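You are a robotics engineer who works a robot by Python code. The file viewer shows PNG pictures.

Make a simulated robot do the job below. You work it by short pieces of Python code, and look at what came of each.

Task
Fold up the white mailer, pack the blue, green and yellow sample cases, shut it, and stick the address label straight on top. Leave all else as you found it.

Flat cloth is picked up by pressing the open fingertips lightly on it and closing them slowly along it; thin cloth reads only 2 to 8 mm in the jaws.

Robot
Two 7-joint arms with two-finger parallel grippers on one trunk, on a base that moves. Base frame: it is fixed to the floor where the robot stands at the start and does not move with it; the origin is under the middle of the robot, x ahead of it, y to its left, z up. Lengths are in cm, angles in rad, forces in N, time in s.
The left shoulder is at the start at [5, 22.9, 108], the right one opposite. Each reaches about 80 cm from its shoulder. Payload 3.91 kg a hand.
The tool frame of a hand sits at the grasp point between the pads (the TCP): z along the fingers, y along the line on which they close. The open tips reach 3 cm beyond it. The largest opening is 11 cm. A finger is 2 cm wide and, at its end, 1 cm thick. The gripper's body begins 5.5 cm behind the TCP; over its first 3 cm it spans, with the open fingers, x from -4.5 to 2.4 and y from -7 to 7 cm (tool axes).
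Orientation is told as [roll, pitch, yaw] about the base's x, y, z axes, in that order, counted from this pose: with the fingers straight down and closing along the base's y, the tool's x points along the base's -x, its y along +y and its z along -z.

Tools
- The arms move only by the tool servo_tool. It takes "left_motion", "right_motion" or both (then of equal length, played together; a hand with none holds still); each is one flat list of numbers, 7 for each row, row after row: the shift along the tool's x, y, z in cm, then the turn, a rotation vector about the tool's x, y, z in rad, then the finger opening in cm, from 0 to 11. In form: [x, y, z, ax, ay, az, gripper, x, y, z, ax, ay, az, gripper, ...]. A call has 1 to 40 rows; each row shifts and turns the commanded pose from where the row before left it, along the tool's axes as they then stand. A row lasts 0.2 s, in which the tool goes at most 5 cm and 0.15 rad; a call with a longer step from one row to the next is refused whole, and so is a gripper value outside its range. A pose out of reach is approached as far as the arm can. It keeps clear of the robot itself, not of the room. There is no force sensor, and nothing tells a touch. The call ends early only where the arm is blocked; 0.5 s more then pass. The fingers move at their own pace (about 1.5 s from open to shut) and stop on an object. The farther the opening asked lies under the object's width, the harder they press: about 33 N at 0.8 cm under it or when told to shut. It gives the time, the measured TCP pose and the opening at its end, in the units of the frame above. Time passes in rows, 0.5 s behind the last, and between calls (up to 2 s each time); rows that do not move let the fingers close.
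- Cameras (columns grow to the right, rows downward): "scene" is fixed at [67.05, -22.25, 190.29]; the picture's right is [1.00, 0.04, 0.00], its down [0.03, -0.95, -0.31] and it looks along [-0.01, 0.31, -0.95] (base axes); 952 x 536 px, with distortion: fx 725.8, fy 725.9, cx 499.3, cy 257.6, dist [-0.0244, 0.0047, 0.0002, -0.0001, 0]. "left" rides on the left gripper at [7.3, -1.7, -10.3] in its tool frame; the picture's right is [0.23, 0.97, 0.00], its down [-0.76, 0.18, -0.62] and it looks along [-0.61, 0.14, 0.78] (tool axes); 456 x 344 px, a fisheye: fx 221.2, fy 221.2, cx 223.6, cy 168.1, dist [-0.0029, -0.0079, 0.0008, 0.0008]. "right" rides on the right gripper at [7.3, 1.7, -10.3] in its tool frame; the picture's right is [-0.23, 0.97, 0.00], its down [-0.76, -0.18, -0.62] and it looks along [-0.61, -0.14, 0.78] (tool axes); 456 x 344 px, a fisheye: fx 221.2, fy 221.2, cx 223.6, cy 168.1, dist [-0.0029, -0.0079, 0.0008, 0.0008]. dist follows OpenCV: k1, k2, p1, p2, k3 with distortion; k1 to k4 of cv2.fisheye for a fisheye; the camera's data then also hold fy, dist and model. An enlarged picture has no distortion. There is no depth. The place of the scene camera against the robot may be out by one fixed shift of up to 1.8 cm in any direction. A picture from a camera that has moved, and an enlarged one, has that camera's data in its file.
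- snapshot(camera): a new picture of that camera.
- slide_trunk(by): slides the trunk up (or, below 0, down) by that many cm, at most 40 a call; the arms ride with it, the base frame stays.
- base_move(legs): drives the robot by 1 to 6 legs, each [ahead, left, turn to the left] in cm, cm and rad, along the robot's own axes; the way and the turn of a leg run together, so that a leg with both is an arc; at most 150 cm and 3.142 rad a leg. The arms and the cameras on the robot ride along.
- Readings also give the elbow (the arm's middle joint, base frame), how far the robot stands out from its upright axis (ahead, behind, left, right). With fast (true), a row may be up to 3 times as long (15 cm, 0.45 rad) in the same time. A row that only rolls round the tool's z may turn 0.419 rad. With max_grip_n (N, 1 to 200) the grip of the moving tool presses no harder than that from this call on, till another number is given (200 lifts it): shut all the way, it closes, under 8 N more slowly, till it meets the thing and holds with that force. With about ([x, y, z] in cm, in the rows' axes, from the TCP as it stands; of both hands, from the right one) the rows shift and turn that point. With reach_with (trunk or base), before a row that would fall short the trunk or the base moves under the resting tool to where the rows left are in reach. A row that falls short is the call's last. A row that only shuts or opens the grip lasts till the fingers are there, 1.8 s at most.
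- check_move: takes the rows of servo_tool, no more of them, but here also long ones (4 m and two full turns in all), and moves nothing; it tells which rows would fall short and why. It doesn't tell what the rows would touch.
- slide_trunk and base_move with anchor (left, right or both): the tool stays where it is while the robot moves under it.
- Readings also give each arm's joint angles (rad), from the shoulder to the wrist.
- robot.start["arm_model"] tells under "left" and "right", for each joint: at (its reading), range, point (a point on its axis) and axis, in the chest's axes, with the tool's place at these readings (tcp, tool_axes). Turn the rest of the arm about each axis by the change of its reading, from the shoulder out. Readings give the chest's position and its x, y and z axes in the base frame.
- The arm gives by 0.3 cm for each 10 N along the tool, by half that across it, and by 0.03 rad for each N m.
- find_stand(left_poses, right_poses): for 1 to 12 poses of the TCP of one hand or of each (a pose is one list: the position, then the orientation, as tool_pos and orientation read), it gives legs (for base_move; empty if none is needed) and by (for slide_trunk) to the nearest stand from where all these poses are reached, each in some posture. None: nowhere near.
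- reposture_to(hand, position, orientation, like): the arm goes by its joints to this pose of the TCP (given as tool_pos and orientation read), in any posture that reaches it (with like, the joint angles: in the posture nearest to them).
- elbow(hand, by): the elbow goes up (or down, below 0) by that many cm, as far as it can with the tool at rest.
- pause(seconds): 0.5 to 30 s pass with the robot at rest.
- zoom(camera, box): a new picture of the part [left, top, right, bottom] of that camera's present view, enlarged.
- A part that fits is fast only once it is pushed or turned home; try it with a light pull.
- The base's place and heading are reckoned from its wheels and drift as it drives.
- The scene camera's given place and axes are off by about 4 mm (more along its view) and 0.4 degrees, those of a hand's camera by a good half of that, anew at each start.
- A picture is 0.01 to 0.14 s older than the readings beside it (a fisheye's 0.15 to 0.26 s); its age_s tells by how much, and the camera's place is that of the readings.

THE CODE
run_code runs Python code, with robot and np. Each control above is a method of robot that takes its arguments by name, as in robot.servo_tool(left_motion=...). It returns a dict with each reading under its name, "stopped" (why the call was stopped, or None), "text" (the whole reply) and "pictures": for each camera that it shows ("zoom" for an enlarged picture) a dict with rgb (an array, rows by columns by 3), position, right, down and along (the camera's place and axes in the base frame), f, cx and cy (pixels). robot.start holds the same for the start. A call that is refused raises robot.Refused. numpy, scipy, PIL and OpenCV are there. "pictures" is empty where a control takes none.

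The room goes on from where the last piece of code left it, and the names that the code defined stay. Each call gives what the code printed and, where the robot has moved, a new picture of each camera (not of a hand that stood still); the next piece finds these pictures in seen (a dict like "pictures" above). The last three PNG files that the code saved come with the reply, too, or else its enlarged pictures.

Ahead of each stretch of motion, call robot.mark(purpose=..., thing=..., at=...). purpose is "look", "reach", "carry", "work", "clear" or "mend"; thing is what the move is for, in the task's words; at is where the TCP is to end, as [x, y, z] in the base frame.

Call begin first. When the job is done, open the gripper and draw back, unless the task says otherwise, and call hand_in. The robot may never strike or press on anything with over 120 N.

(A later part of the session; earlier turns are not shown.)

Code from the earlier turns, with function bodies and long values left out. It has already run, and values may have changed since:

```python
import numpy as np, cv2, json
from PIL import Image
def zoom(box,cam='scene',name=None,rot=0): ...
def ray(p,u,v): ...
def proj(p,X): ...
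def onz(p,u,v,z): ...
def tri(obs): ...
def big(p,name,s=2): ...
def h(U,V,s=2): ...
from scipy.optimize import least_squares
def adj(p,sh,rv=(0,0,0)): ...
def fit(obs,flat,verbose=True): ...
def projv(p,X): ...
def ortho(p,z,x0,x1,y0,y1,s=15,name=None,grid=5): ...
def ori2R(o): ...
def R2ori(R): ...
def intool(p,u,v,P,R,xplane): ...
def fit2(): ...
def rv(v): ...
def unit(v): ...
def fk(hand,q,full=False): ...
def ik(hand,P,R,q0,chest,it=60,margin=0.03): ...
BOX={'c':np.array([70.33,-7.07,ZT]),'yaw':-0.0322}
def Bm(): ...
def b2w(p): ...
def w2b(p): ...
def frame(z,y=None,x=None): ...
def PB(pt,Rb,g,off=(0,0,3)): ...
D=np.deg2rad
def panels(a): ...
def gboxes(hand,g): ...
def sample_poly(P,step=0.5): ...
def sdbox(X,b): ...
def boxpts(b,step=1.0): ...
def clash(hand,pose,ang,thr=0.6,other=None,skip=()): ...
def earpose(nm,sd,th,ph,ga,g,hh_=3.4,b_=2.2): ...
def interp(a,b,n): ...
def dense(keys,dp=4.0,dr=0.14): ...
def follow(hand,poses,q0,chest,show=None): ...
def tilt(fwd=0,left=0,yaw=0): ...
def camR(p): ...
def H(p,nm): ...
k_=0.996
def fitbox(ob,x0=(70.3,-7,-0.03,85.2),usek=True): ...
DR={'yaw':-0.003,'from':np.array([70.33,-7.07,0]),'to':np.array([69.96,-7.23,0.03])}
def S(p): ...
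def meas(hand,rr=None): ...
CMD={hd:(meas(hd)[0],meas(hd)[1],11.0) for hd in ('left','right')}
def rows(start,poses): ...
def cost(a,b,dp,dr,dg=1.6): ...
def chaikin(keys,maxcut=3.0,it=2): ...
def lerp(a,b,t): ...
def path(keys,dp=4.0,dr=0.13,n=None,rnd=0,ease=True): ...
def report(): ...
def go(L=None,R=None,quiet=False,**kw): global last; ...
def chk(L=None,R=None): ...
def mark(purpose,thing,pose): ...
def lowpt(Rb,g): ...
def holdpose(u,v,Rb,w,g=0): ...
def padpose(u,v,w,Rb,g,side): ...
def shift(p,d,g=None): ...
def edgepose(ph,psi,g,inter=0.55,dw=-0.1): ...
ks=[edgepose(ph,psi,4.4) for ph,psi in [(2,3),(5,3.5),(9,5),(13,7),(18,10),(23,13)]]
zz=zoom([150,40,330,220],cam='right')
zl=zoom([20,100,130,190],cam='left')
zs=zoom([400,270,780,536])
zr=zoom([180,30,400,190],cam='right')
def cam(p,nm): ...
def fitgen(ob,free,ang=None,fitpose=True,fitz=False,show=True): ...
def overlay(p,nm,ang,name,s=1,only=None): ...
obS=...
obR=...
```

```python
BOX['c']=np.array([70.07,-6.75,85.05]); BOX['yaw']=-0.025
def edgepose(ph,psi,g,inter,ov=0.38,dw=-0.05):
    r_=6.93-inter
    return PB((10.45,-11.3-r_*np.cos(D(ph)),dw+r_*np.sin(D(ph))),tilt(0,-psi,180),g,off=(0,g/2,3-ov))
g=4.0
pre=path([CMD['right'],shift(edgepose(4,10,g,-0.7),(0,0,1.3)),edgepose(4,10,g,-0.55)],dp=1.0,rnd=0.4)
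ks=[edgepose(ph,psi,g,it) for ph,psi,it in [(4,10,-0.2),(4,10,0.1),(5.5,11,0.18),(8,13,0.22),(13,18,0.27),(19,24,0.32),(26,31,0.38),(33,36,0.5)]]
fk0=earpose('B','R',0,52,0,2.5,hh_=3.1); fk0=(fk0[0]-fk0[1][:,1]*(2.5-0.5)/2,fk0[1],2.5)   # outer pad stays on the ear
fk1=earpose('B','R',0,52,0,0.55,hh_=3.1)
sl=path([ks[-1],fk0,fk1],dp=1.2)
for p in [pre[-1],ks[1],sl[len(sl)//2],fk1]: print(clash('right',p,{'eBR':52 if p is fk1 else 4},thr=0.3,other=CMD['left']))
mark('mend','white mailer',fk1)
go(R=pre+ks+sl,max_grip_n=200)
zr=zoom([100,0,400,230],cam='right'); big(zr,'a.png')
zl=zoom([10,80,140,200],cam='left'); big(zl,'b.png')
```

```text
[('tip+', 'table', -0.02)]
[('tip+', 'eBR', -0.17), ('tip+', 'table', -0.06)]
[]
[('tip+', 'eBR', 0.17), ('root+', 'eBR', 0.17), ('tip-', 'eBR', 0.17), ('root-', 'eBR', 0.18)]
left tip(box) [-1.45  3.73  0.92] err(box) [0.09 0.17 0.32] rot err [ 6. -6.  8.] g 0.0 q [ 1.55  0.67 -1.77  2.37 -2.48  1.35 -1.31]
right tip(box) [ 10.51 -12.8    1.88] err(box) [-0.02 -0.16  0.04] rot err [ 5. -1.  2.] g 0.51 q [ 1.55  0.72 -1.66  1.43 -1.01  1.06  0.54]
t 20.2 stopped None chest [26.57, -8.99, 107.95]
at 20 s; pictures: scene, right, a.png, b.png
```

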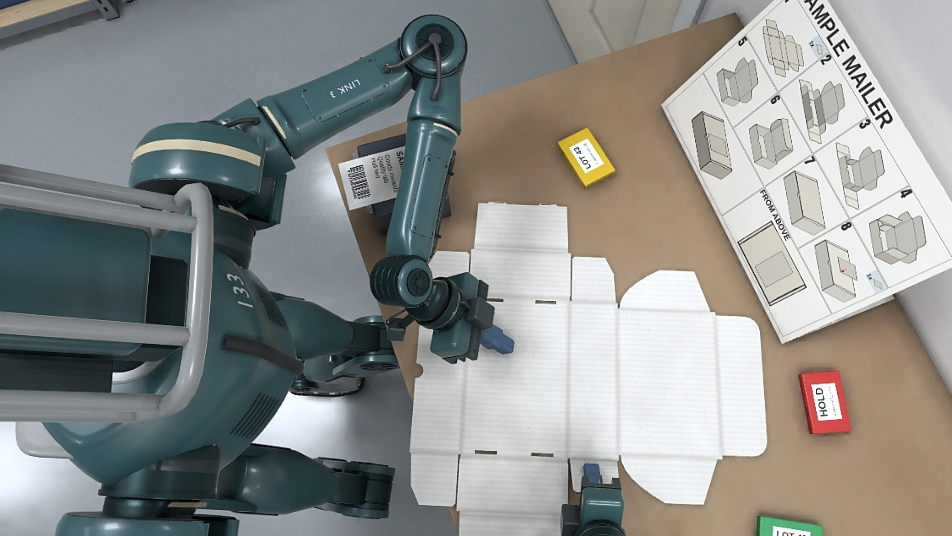

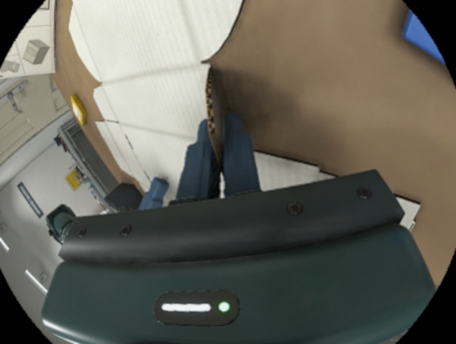

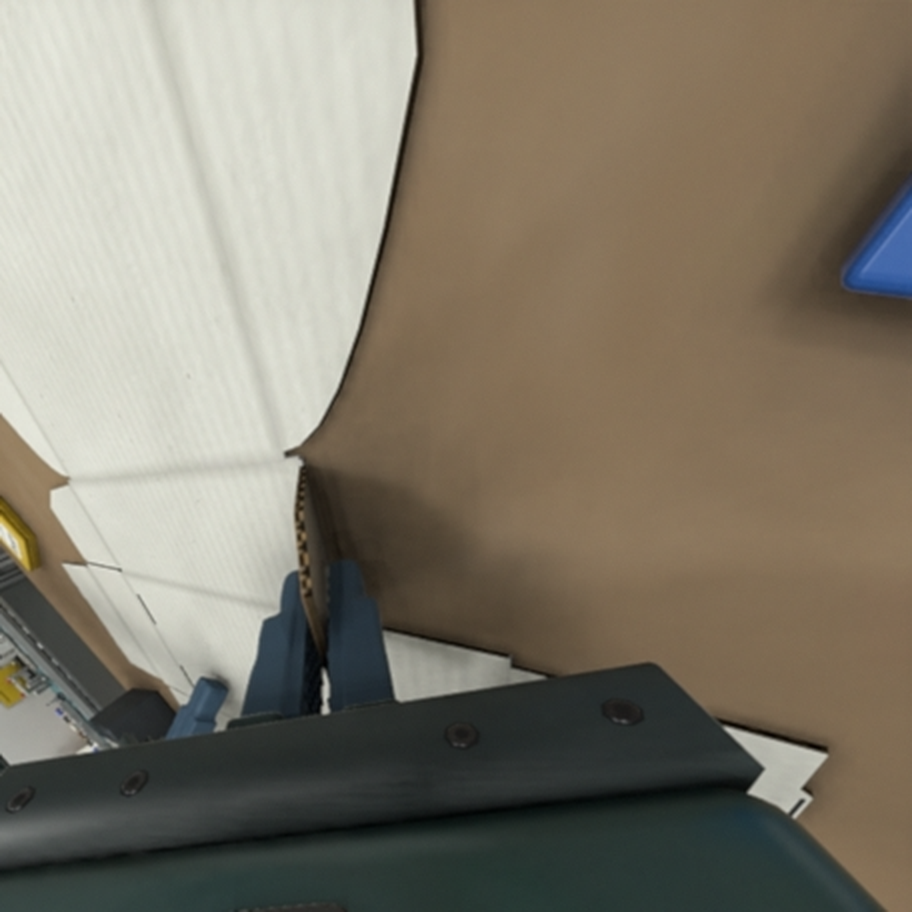

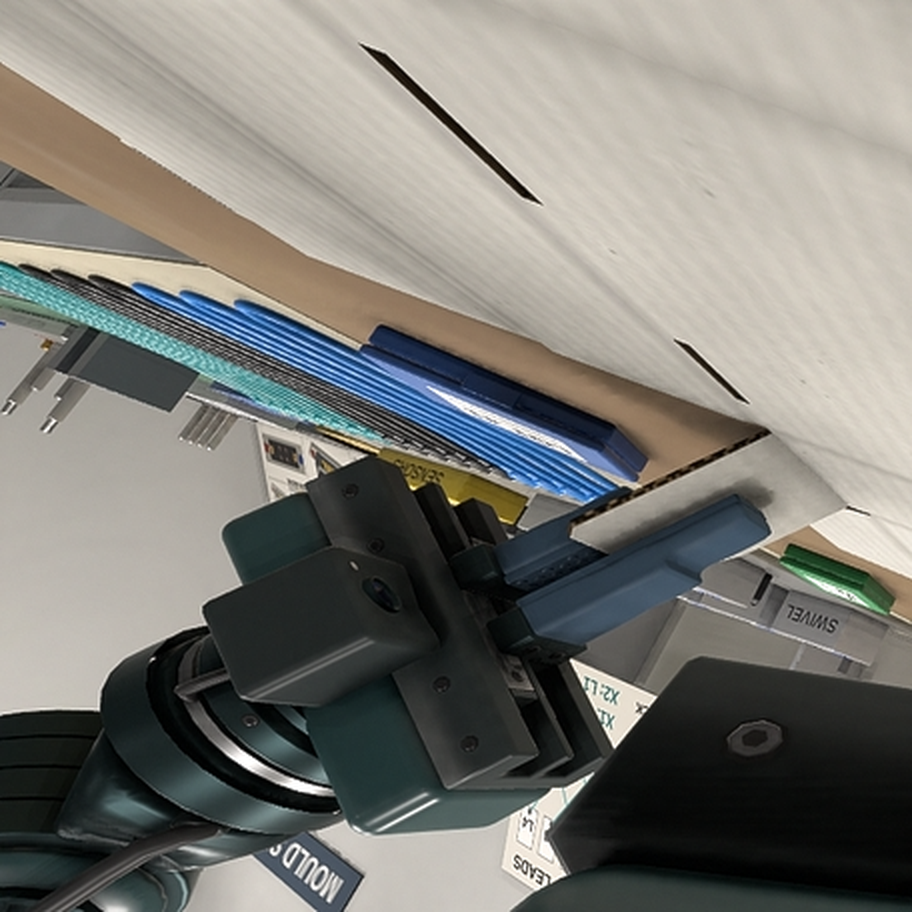

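```python
zs=zoom([400,270,780,536]); Image.fromarray(zs['rgb']).save('b.png')
def slotfit(zs,show=True):
    """dark slots in a scene zoom -> centres on the board"""
    g=zs['rgb'].astype(float).mean(2); q=S(zs); out=[]
    for u,v in [(-3.92,10.93),(3.92,10.93),(-3.92,-10.93),(3.92,-10.93)]:
        c=proj(q,b2w((u,v,0.2))); x0,y0=int(c[0]),int(c[1]); s=q['f']/105
        a,b=int(2.4*s),int(1.2*s); sub=g[max(0,y0-b):y0+b,x0-a:x0+a]
        n,lab,stt,cen=cv2.connectedComponentsWithStats((sub<150).astype(np.uint8))
        for i in range(1,n):
            if 2.6*s<stt[i,2]<3.5*s and stt[i,3]<1.0*s: out.append(('scene',zs,(cen[i][0]+x0-a,cen[i][1]+max(0,y0-b)),(u/k_,v/k_)))
    if show: print(len(out),'slots')
    return out
o=slotfit(zs); c,yaw,_=fitgen(o,[])
```

```text
3 slots
c [70.04 -6.87 85.05] yaw -0.0081 {} res [0.   0.01 0.01]
at 20 s; pictures: b.png
```

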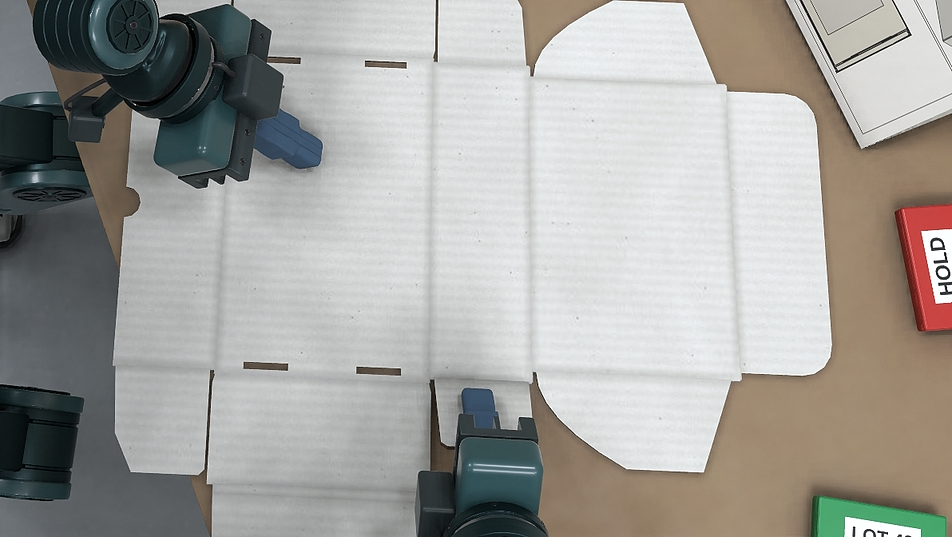

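```python
DR['to']=DR['to']+np.array([0.08,0.22,0.05]); DR['yaw']-=0.003
c,yaw,_=fitgen(o,[]); BOX['c']=np.array([c[0],c[1],85.1]); BOX['yaw']=yaw
seq=[(0,52,0,3.1,2.2),(10,50,4,3.3,2.0),(25,45,11,3.5,1.8),(45,35,20,3.7,1.7),(65,20,28,3.8,1.7),(80,7,32,3.8,1.7),(88,2,33,3.8,1.7)]
ks=[earpose('B','R',th,ph,ga,0.55,hh_=a,b_=b) for th,ph,ga,a,b in seq]
for (th,ph,*_),p in zip(seq,ks): print(th,[c for c in clash('right',p,{'B':th,'eBR':ph},other=CMD['left']) if c[1]!='eBR'])
Rp=path([CMD['right']]+ks[1:],dr=0.11); chk(R=Rp)
mark('work','white mailer',Rp[-1])
go(R=Rp)
zl=zoom([0,60,456,344],cam='left'); big(zl,'b.png')
```

```text
c [70.12 -6.64 85.05] yaw -0.0111 {} res [0.01 0.01 0.01]
0 []
10 []
25 []
45 []
65 []
80 []
88 []
right 16 every row is in reach
left tip(box) [-1.32  3.75  1.28] err(box) [0.19 0.28 0.71] rot err [  5. -19.   6.] g 0.0 q [ 1.55  0.67 -1.77  2.37 -2.48  1.35 -1.32]
right tip(box) [  7.92 -13.48   4.01] err(box) [ 0.34 -0.5   0.08] rot err [ 10.   2. -32.] g 1.09 q [ 1.19  0.88 -1.25  1.54 -0.94  1.03 -1.1 ]
t 23.7 stopped None chest [26.57, -9.03, 107.95]
at 24 s; pictures: scene, right, left, b.png
```

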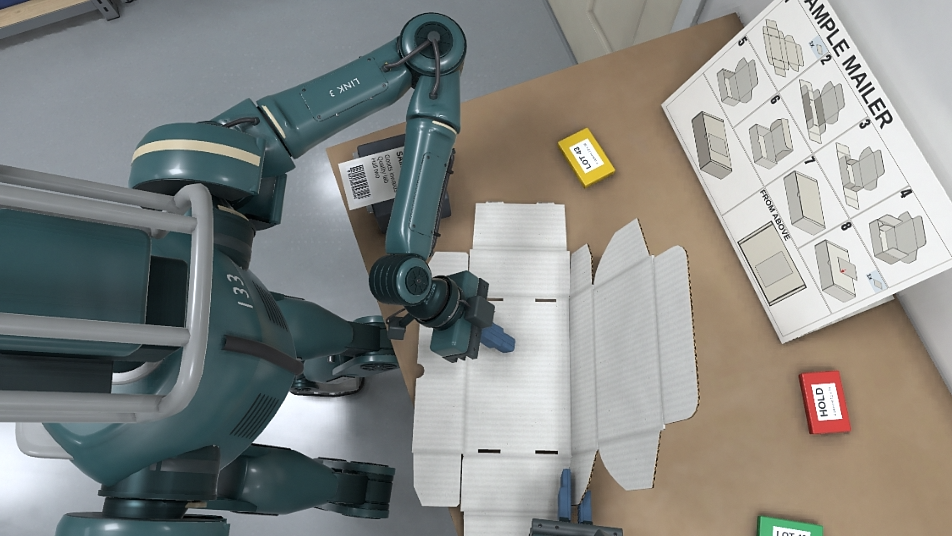

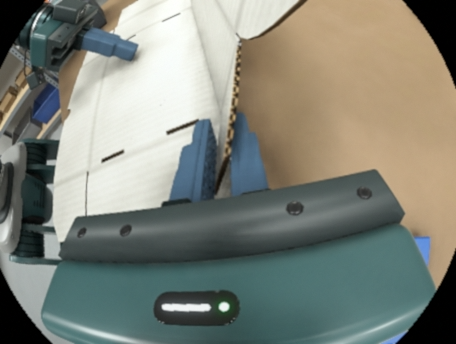

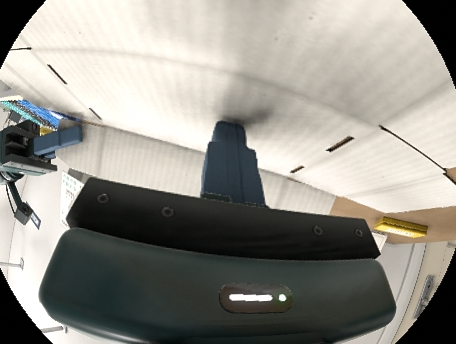

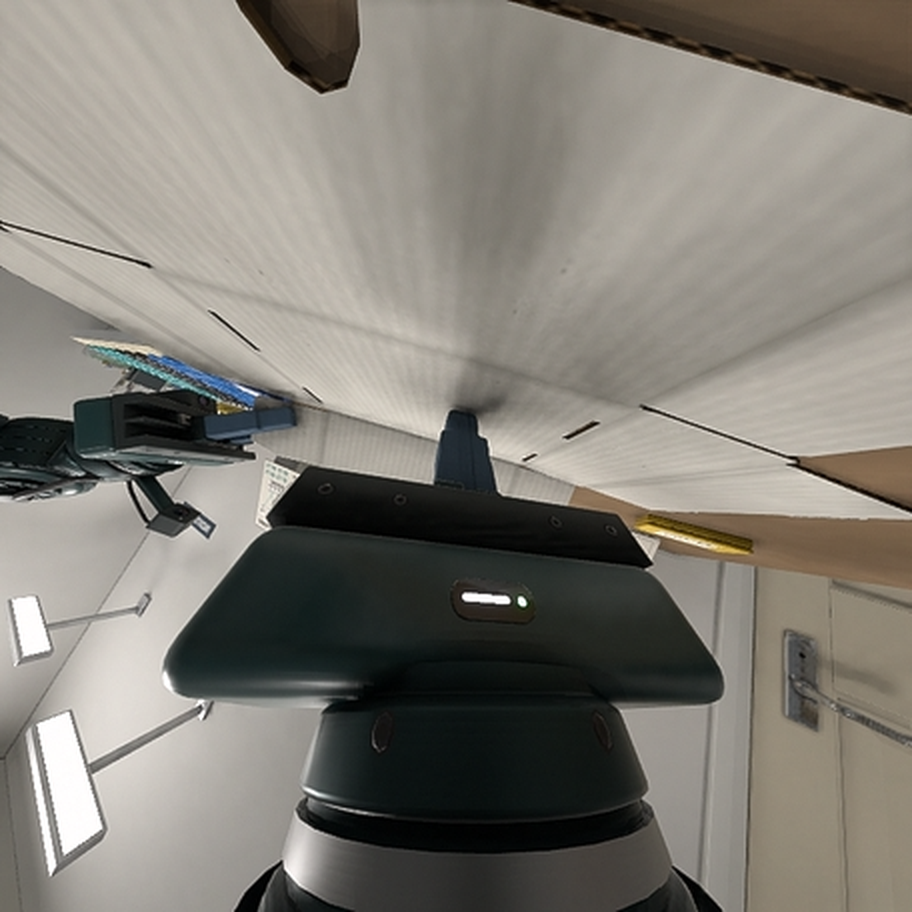

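```python
zr=zoom([130,0,330,210],cam='right'); big(zr,'a.png')
zl=zoom([0,80,130,190],cam='left'); big(zl,'b.png')
zs=zoom([430,400,680,536]); Image.fromarray(zs['rgb']).save('c.png')
zs2=zoom([400,190,780,536]); o=slotfit(zs2); fitgen(o,[]);
```

```text
3 slots
c [70.36 -6.42 85.1 ] yaw 0.0146 {} res [0.05 0.04 0.04]
at 24 s; pictures: a.png, b.png, c.png
```

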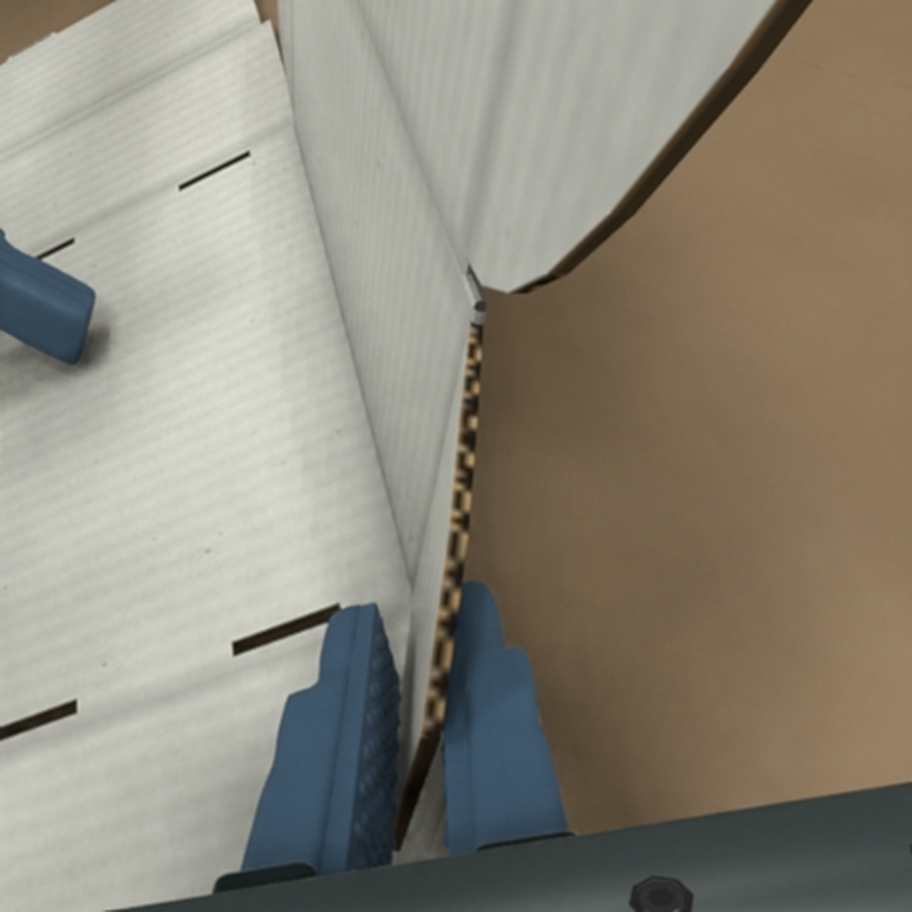

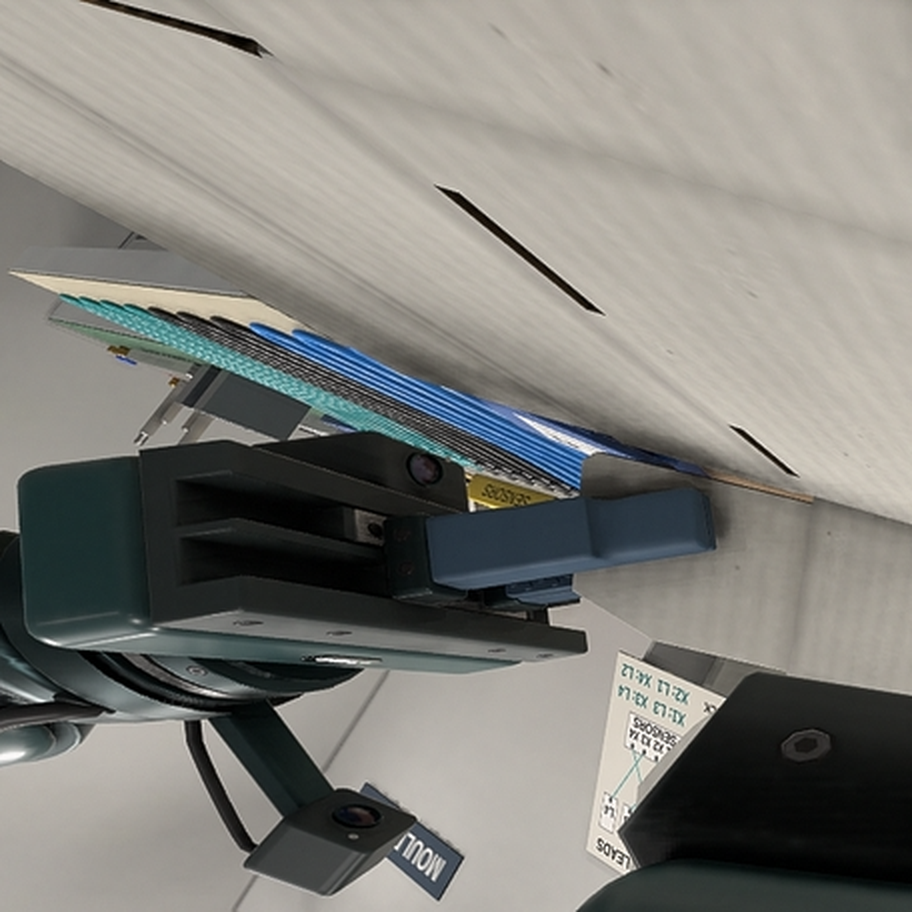

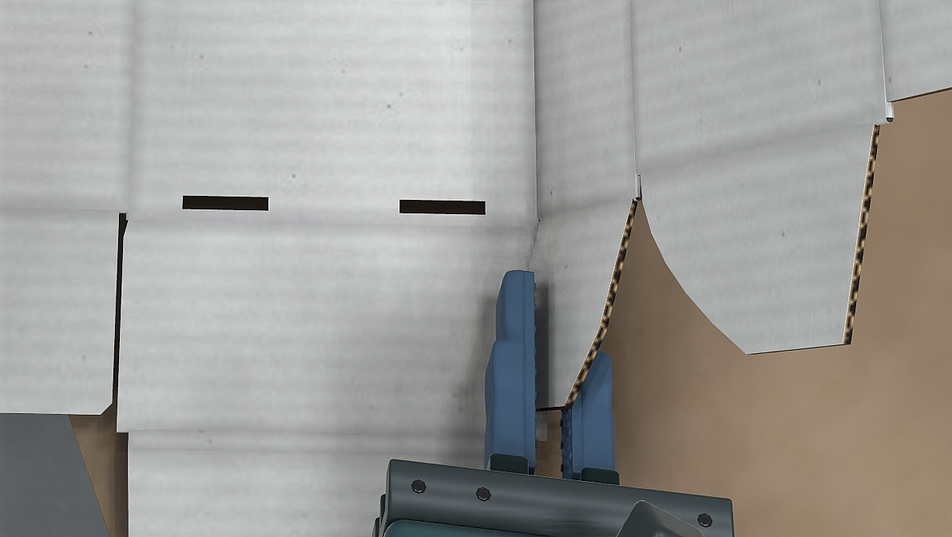

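```python
p=CMD['right']; yv=p[1][:,1]; print(Bm().T@yv)
q=(p[0]-yv*(2.2-1.0)/2,p[1],2.2)
mark('mend','white mailer',q)
go(R=path([p,q],n=3))
zr=zoom([130,0,330,210],cam='right'); big(zr,'a.png')
zs=zoom([400,190,780,536]); Image.fromarray(zs['rgb']).save('c.png'); o=slotfit(zs); fitgen(o,[]);
```

```text
[ 1.   -0.03 -0.03]
left tip(box) [-1.38  3.63  1.27] err(box) [0.15 0.17 0.71] rot err [  4. -14.   0.] g 0.0 q [ 1.55  0.67 -1.77  2.37 -2.47  1.35 -1.32]
right tip(box) [  7.22 -13.43   3.82] err(box) [ 0.26 -0.43 -0.08] rot err [ -9.  -3. -19.] g 2.34 q [ 1.2   0.89 -1.25  1.57 -0.95  1.03 -1.09]
t 24.6 stopped None chest [26.57, -9.03, 107.95]
3 slots
c [70.2  -6.54 85.1 ] yaw 0.0016 {} res [0.04 0.03 0.03]
at 25 s; pictures: scene, right, a.png, c.png
```

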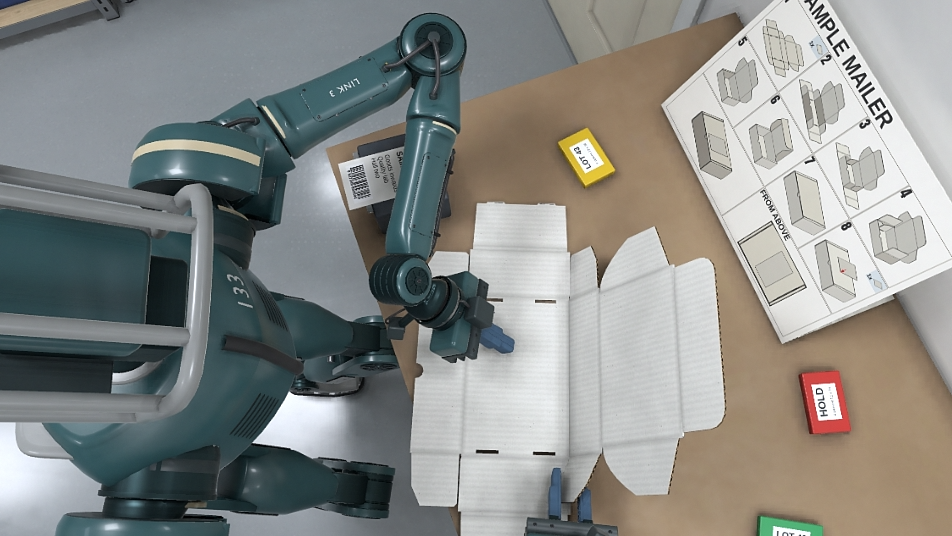

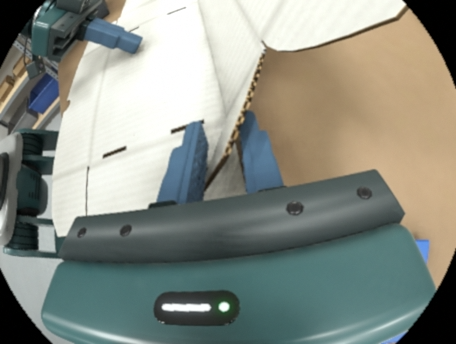

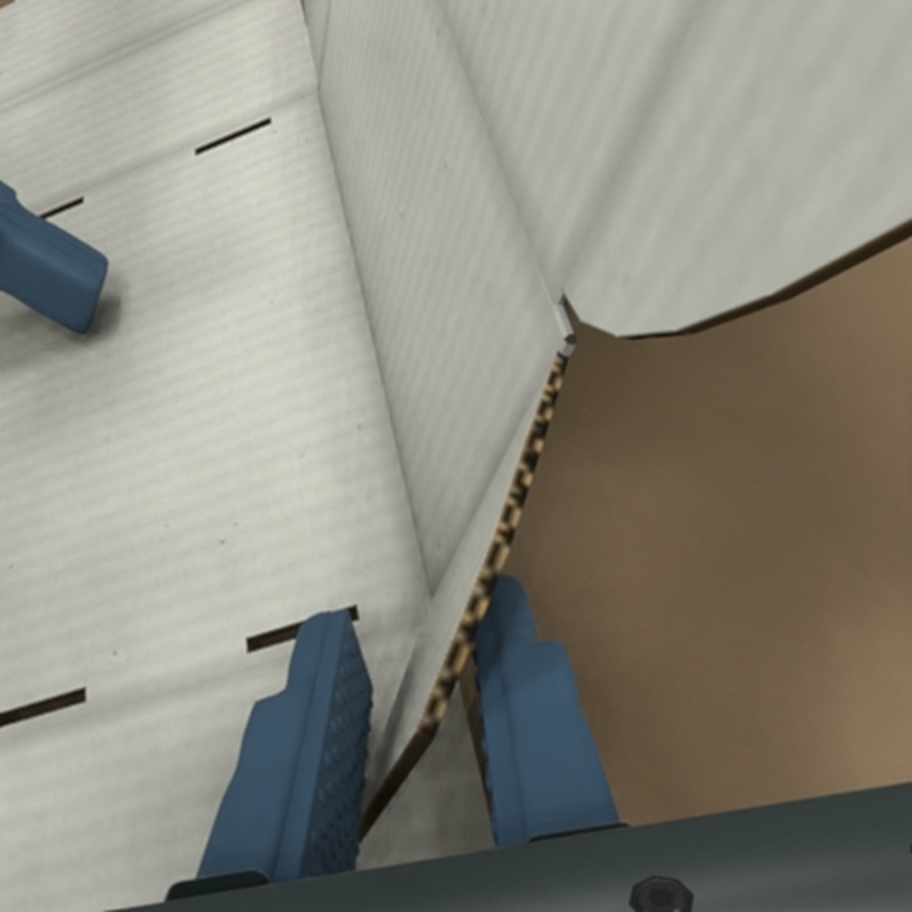

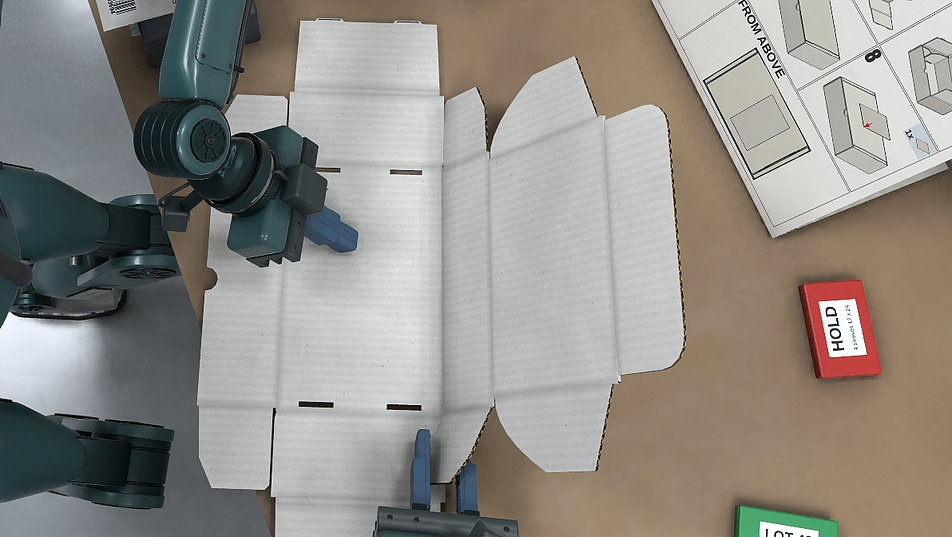

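```python
BOX['c']=np.array([70.2,-6.54,85.1]); BOX['yaw']=0.0016
ob=o+[('scene',zs,(604,116),('lid',2)),('scene',zs,(620,382),('lid',3)),('scene',zs,(575,56),('fL',7)),('scene',zs,(597,471),('fR',7)),('scene',zs,(546,472),('fR',6)),('scene',zs,(494,408),('B',3)),('scene',zs,(477,87),('eBL',3)),('scene',zs,(652,104),('tuck',6)),('scene',zs,(663,369),('tuck',1)),
('right',zr,h(568,350),('B',3)),('right',zr,h(430,732),('eBR',4))]
c,yaw,a=fitgen(ob,['B','lid','tuck','eBR','eBL','fL','fR'],{'B':60,'lid':0,'tuck':0,'eBR':20,'eBL':0,'fL':0,'fR':0},fitz=True)
overlay(zs,'scene',a,'a.png'); overlay(zr,'right',a,'b.png',2)
zl=zoom([0,60,150,200],cam='left'); overlay(zl,'left',a,'c.png',2)
print(clash('right',meas('right'),a))
```

```text
c [70.17 -6.54 85.33] yaw 0.0279 {'B': 68.4, 'lid': -15.6, 'tuck': 0.2, 'eBR': 28.0, 'eBL': -13.1, 'fL': -5.3, 'fR': -1.4} res [0.36 0.29 0.27 0.27 0.46 0.23 0.25 0.15 0.79 0.22 0.82 0.68 0.44 2.35]
[('tip+', 'eBR', -0.01), ('root+', 'eBR', 0.44), ('tip-', 'eBR', 0.44), ('root-', 'eBR', 0.28)]
at 25 s; pictures: a.png, b.png, c.png
```

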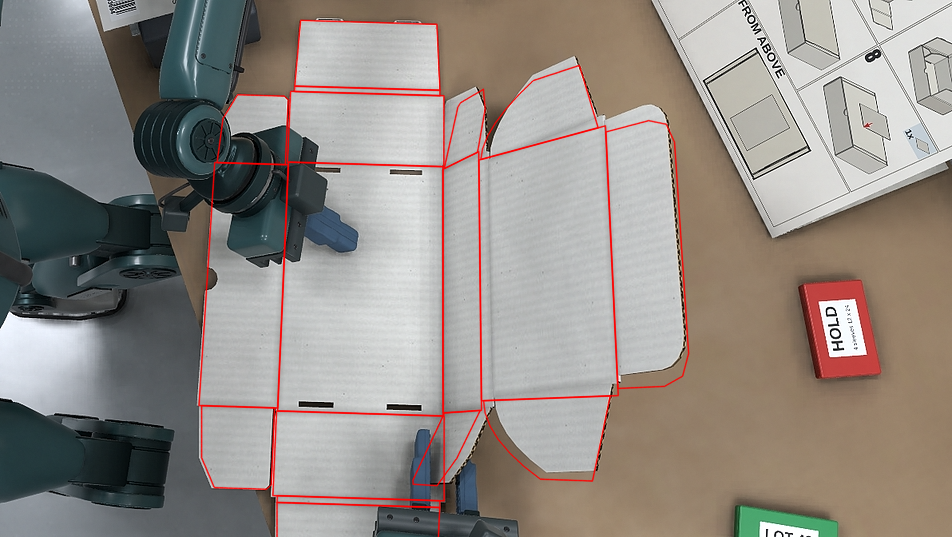

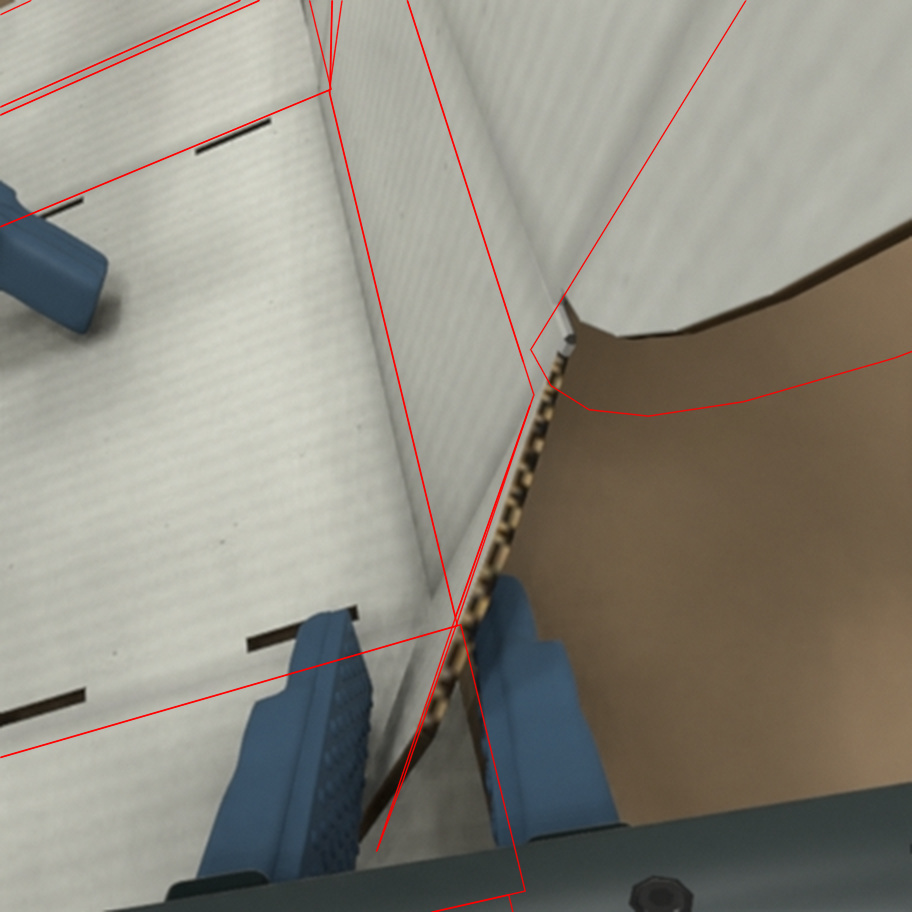

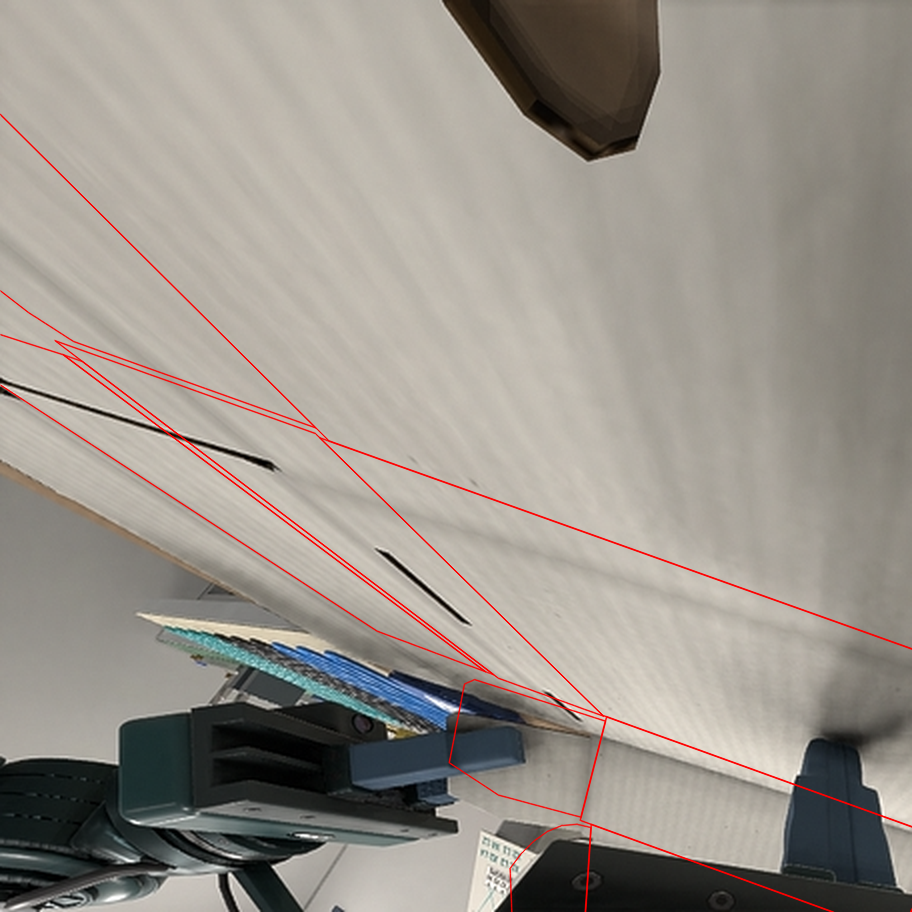

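```python
def fit6(ob,free,ang=None,show=True):
    ang=dict(ang or {})
    def pt(a,sp):
        if isinstance(sp[0],str): return panels(a)[sp[0]][sp[1]]
        return np.array([sp[0]*k_,sp[1]*k_,0.18]) if len(sp)==2 else np.array(sp,float)
    def res(x):
        a=dict(ang); a.update(dict(zip(free,x[6:]))); r=[]; R=rv([0,0,BOX['yaw']+x[5]])@rv([x[3],x[4],0])
        for nm,p,uv,sp in ob:
            X=BOX['c']+x[:3]+R@pt(a,sp)
            o_,d=ray(cam(p,nm),*uv); r+=list((X-o_)-d*((X-o_)@d))
        return np.r_[r,x[:3]*0.02,x[3:6]*0.2]
    s=least_squares(res,np.r_[np.zeros(6),[ang.get(k,10) for k in free]]); x=s.x
    a=dict(zip(free,x[6:].round(1).tolist()))
    if show: print('c',BOX['c']+x[:3],'roll,pitch,yaw',(np.r_[x[3:5],BOX['yaw']+x[5]]).round(3).tolist(),a,'res',np.linalg.norm(s.fun[:-6].reshape(-1,3),axis=1))
    return BOX['c']+x[:3],x[3:6],a
ob=o+[('scene',zs,(604,116),('lid',2)),('scene',zs,(620,382),('lid',3)),('scene',zs,(575,56),('fL',7)),('scene',zs,(597,471),('fR',7)),('scene',zs,(546,472),('fR',6)),('scene',zs,(494,408),('B',3)),('scene',zs,(477,87),('eBL',3)),('scene',zs,(652,104),('tuck',6)),('scene',zs,(663,369),('tuck',1)),
('right',zr,h(568,345),('B',3)),('right',zr,h(430,732),('eBR',4)),('right',zr,h(233,137),(3.94,10.98)),('right',zr,h(247,645),(2.38,-10.98)),('right',zr,h(85,695),(-2.38,-10.98)),
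('left',zl,h(275,467),(-7.55,-11.35)),('left',zl,h(468,624),(-2.38,-10.98)),('left',zl,h(378,549),(-5.48,-10.98))]
c,rr,a=fit6(ob,['B','lid','tuck','eBR','eBL','fL','fR'],{'B':60,'lid':0,'tuck':0,'eBR':20,'eBL':0,'fL':0,'fR':0})
```

```text
c [70.07 -6.75 85.81] roll,pitch,yaw [-0.047, 0.023, 0.001] {'B': 66.5, 'lid': -10.7, 'tuck': -1.4, 'eBR': 24.0, 'eBL': -6.8, 'fL': -0.8, 'fR': -3.7} res [0.18 0.19 0.17 0.13 0.24 0.24 0.16 0.18 0.73 0.14 0.62 0.35 0.42 2.43 0.22 0.18 0.19 0.09 0.06 0.01]
at 25 s; pictures: none, as the robot has not moved
```

```python
ob2=[q for q in ob if not (q[3]==('eBR',4) or q[3]==('B',3) and q[0]=='scene')]
c,rr,a=fit6(ob2,['B','lid','tuck','eBL','fL','fR'],{'B':60,'lid':0,'tuck':0,'eBR':20,'eBL':0,'fL':0,'fR':0})
print(w2b(tri([(S(zs),494,408),(H(zr,'right'),*h(568,345))])[0]))
print(panels({'B':60})['B'],panels({'B':60})['lid'])
```

```text
c [70.03 -6.66 85.81] roll,pitch,yaw [-0.054, 0.008, -0.0] {'B': 60.6, 'lid': -3.4, 'tuck': -3.5, 'eBL': -3.7, 'fL': 0.1, 'fR': -0.5} res [0.14 0.19 0.14 0.08 0.03 0.06 0.06 0.05 0.04 0.43 0.26 0.18 0.21 0.17 0.24 0.02 0.04 0.04]
[ 10.88 -11.12   7.29]
[[  7.43 -11.3    0.1 ]
 [  7.43  11.3    0.1 ]
 [ 10.97  11.3    6.23]
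 [ 10.97 -11.3    6.23]] [[ 10.97 -10.52   6.23]
 [ 10.97  10.52   6.23]
 [ 18.19  10.52  18.73]
 [ 18.19 -10.52  18.73]]
at 25 s; pictures: none, as the robot has not moved
```

```python
BOX['c']=np.array([70.05,-6.65,85.1]); BOX['yaw']=0.0
def wallpose(nm,sd,th,ph,ga,g,hh_,b_,thg=None,gap=0.0):
    """outer pad's tip against the outer face of wall (b_<0) or ear; thg: roll of the hand"""
    U,V,Wz=np.eye(3); su=1 if nm=='B' else -1; sv=-1 if sd=='R' else 1
    def fr(th):
        th=D(th); return su*U*np.cos(th)+Wz*np.sin(th), -su*U*np.sin(th)+Wz*np.cos(th)
    hh,n=fr(th); pt=su*7.43*U+0.1*Wz+sv*11.3*V+hh*hh_+sv*V*b_-n*(0.1+gap)
    hh,n=fr(th if thg is None else thg); e2=sv*V*np.cos(D(ph))+n*np.sin(D(ph)); ga=D(ga)
    Rb=frame(-(np.cos(ga)*e2+np.sin(ga)*hh),x=hh*np.cos(ga)-e2*np.sin(ga))
    side=-np.sign(Rb[:,1]@n)
    return PB(pt,Rb,g,off=(0,side*g/2,3))
p=CMD['right']; yv=p[1][:,1]
k1=(p[0]-yv*0.6+np.array([0,0,-0.9]),p[1],4.0)
k2=wallpose('B','R',56,3,22,4.6,4.4,0.8,thg=72,gap=0.3)
for k in (k1,k2): print(w2b(k[0]+k[1]@[0,k[2]/2,3]),clash('right',k,{'B':56,'eBR':28},other=CMD['left']))
print(w2b(p[0]+p[1]@[0,p[2]/2,3]))
```

```text
[  8.23 -13.11   2.97] [('tip+', 'eBR', -0.45), ('root+', 'eBR', -0.25)]
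[ 10.22 -12.1    3.52] [('tip+', 'B', 0.41), ('tip+', 'eBR', 0.3)]
[  7.93 -13.1    3.88]
at 25 s; pictures: none, as the robot has not moved
```

```python
k2=wallpose('B','R',52,3,22,5.0,4.4,0.8,thg=72,gap=0.3)
mark('mend','white mailer',k2)
go(R=path([CMD['right'],k1,k2],dp=0.8,n=6))
zr=zoom([130,0,330,210],cam='right'); big(zr,'a.png')
zs=zoom([400,190,780,536]); Image.fromarray(zs['rgb']).save('c.png'); o=slotfit(zs); fitgen(o,[]);
```

```text
left tip(box) [-1.25  3.68  0.78] err(box) [0.18 0.19 0.23] rot err [  4. -10.   4.] g 0.0 q [ 1.55  0.67 -1.77  2.36 -2.48  1.34 -1.32]
right tip(box) [  8.21 -12.     4.15] err(box) [ 0.13 -0.02  0.06] rot err [-3. -0. -1.] g 5.1 q [ 1.15  0.78 -1.22  1.36 -0.71  1.14 -1.08]
t 26.8 stopped None chest [26.59, -8.99, 107.92]
3 slots
c [70.4  -6.33 85.1 ] yaw 0.0476 {} res [0.04 0.06 0.03]
at 27 s; pictures: scene, right, left, a.png, c.png
```

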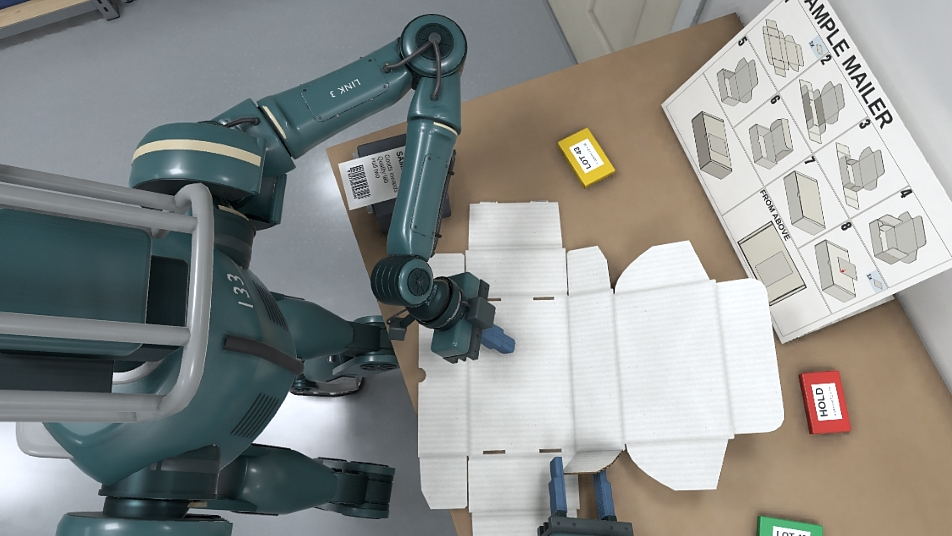

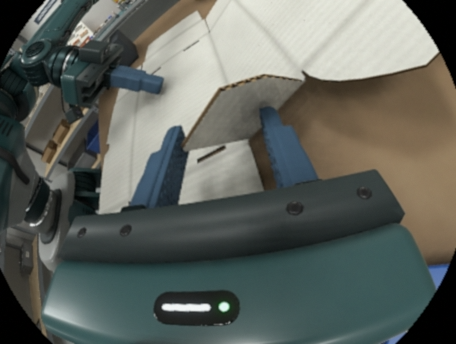

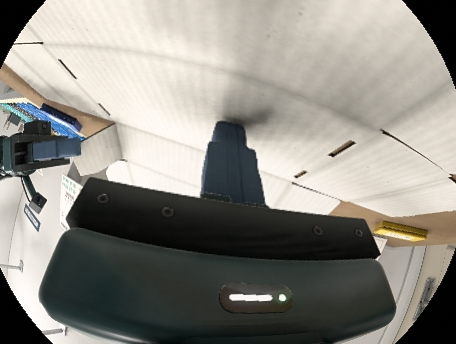

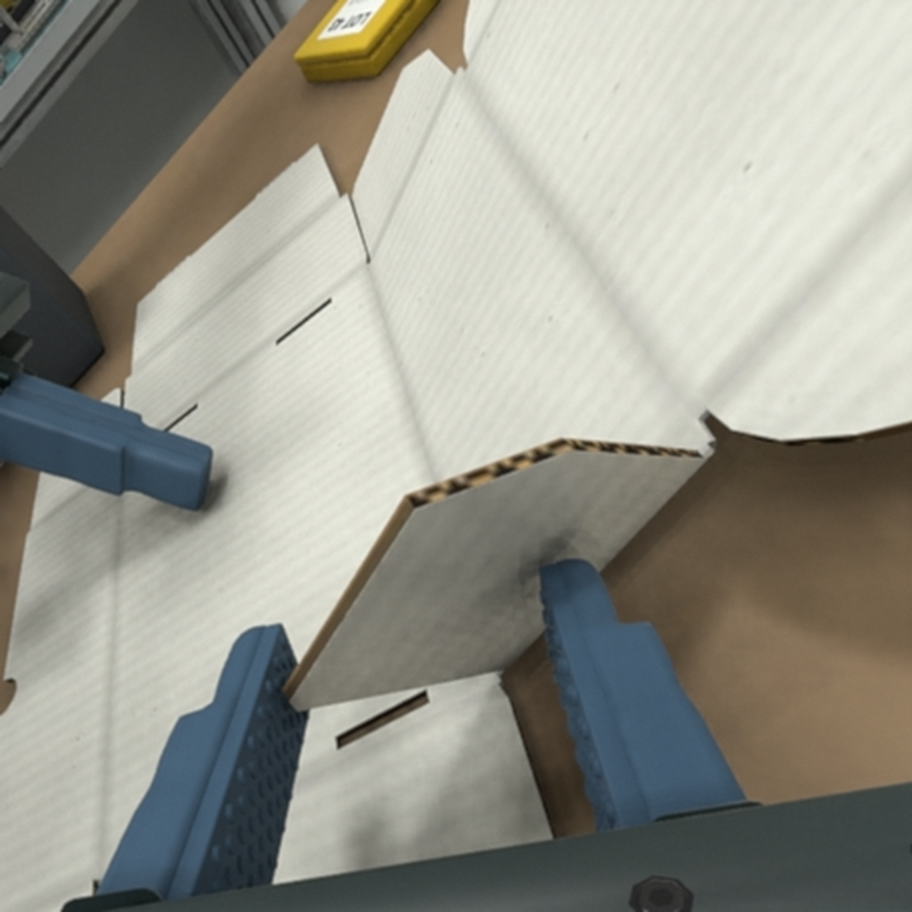

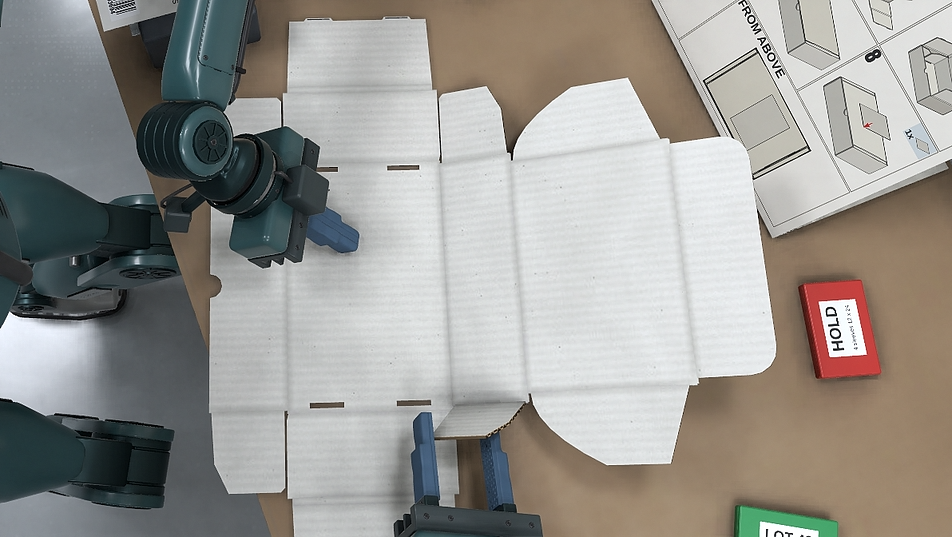

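```python
BOX['c']=np.array([70.4,-6.33,85.1]); BOX['yaw']=0.0476
ob=o+[('scene',zs,(669,139),('lid',2)),('scene',zs,(698,385),('lid',3)),('scene',zs,(627,78),('fL',7)),('scene',zs,(671,463),('fR',7)),('scene',zs,(608,465),('fR',6)),('scene',zs,(528,402),('B',3)),('scene',zs,(486,86),('eBL',3)),('scene',zs,(721,137),('tuck',6)),('scene',zs,(755,374),('tuck',1)),
('right',zr,h(712,450),('B',3)),('right',zr,h(566,444),('eBR',4)),('right',zr,h(409,501),('eBR',3)),('right',zr,h(287,693),('eBR',2)),('scene',zs,(487,438),('eBR',3)),('right',zr,h(304,321),(3.94,10.98)),('right',zr,h(382,718),(3.94,-10.98))]
c,rr,a=fit6(ob,['B','lid','tuck','eBR','eBL','fL','fR'],{'B':30,'lid':0,'tuck':0,'eBR':60,'eBL':0,'fL':0,'fR':0})
print(clash('right',meas('right'),a))
zl=zoom([0,70,150,210],cam='left'); big(zl,'a.png')
z2=zoom([520,420,660,500]); Image.fromarray(z2['rgb']).save('b.png')
```

```text
c [70.49 -6.34 84.77] roll,pitch,yaw [-0.002, -0.058, 0.053] {'B': 23.9, 'lid': -2.1, 'tuck': -0.6, 'eBR': 64.5, 'eBL': 0.2, 'fL': 4.2, 'fR': -4.5} res [0.05 0.15 0.14 0.02 0.03 0.06 0.05 0.04 0.02 0.07 0.18 0.32 0.19 0.09 0.13 0.01 0.07 0.05 0.06]
[('tip+', 'eBR', -0.05), ('tip-', 'eBR', 0.27)]
at 27 s; pictures: a.png, b.png
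```

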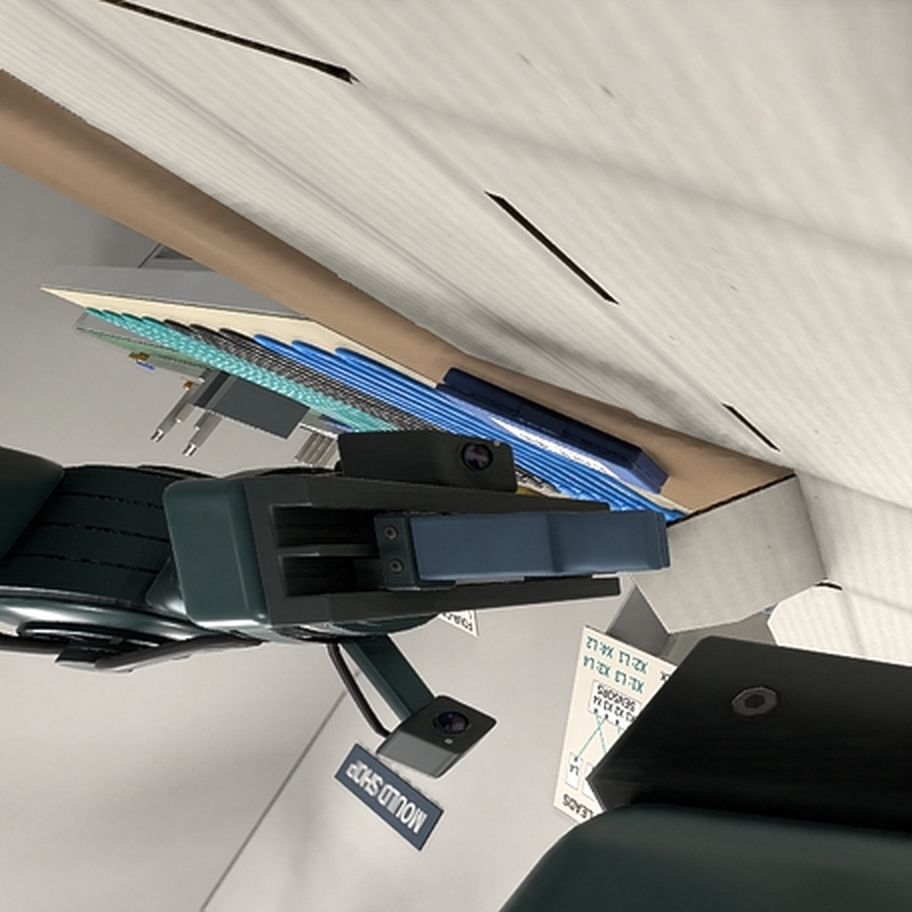

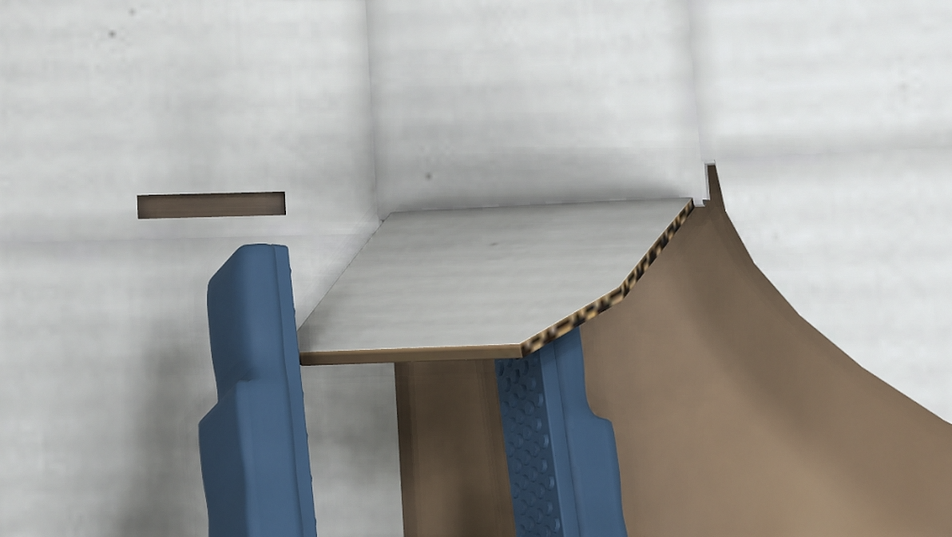

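```python
p=CMD['right']; tip=w2b(p[0]+p[1]@[0,p[2]/2,3]); print(tip)
Rb=Bm().T@p[1]
k=PB(tip+np.array([1.6,-2.6,-0.6]),Rb,9.0,off=(0,4.5,3))
print(clash('right',k,{'B':27,'eBR':35},other=CMD['left']))
mark('mend','white mailer',k)
go(R=path([p,k],dp=1.0,n=5))
zr=zoom([130,0,360,210],cam='right'); big(zr,'a.png')
zs=zoom([400,190,780,536]); Image.fromarray(zs['rgb']).save('c.png'); o=slotfit(zs); fitgen(o,[]);
```

```text
[  9.5  -12.89   3.32]
[]
left tip(box) [-1.45  3.43  0.78] err(box) [0.17 0.18 0.23] rot err [  4. -10.   4.] g 0.0 q [ 1.55  0.67 -1.77  2.36 -2.48  1.34 -1.32]
right tip(box) [  6.89 -15.12   4.11] err(box) [ 0.03 -0.08 -0.  ] rot err [ 2. -2. -6.] g 9.06 q [ 1.13  0.82 -1.2   1.35 -0.69  1.18 -1.11]
t 28.1 stopped None chest [26.57, -8.99, 107.92]
3 slots
c [70.52 -6.35 85.1 ] yaw 0.0569 {} res [0.01 0.01 0.01]
at 28 s; pictures: scene, right, a.png, c.png
```

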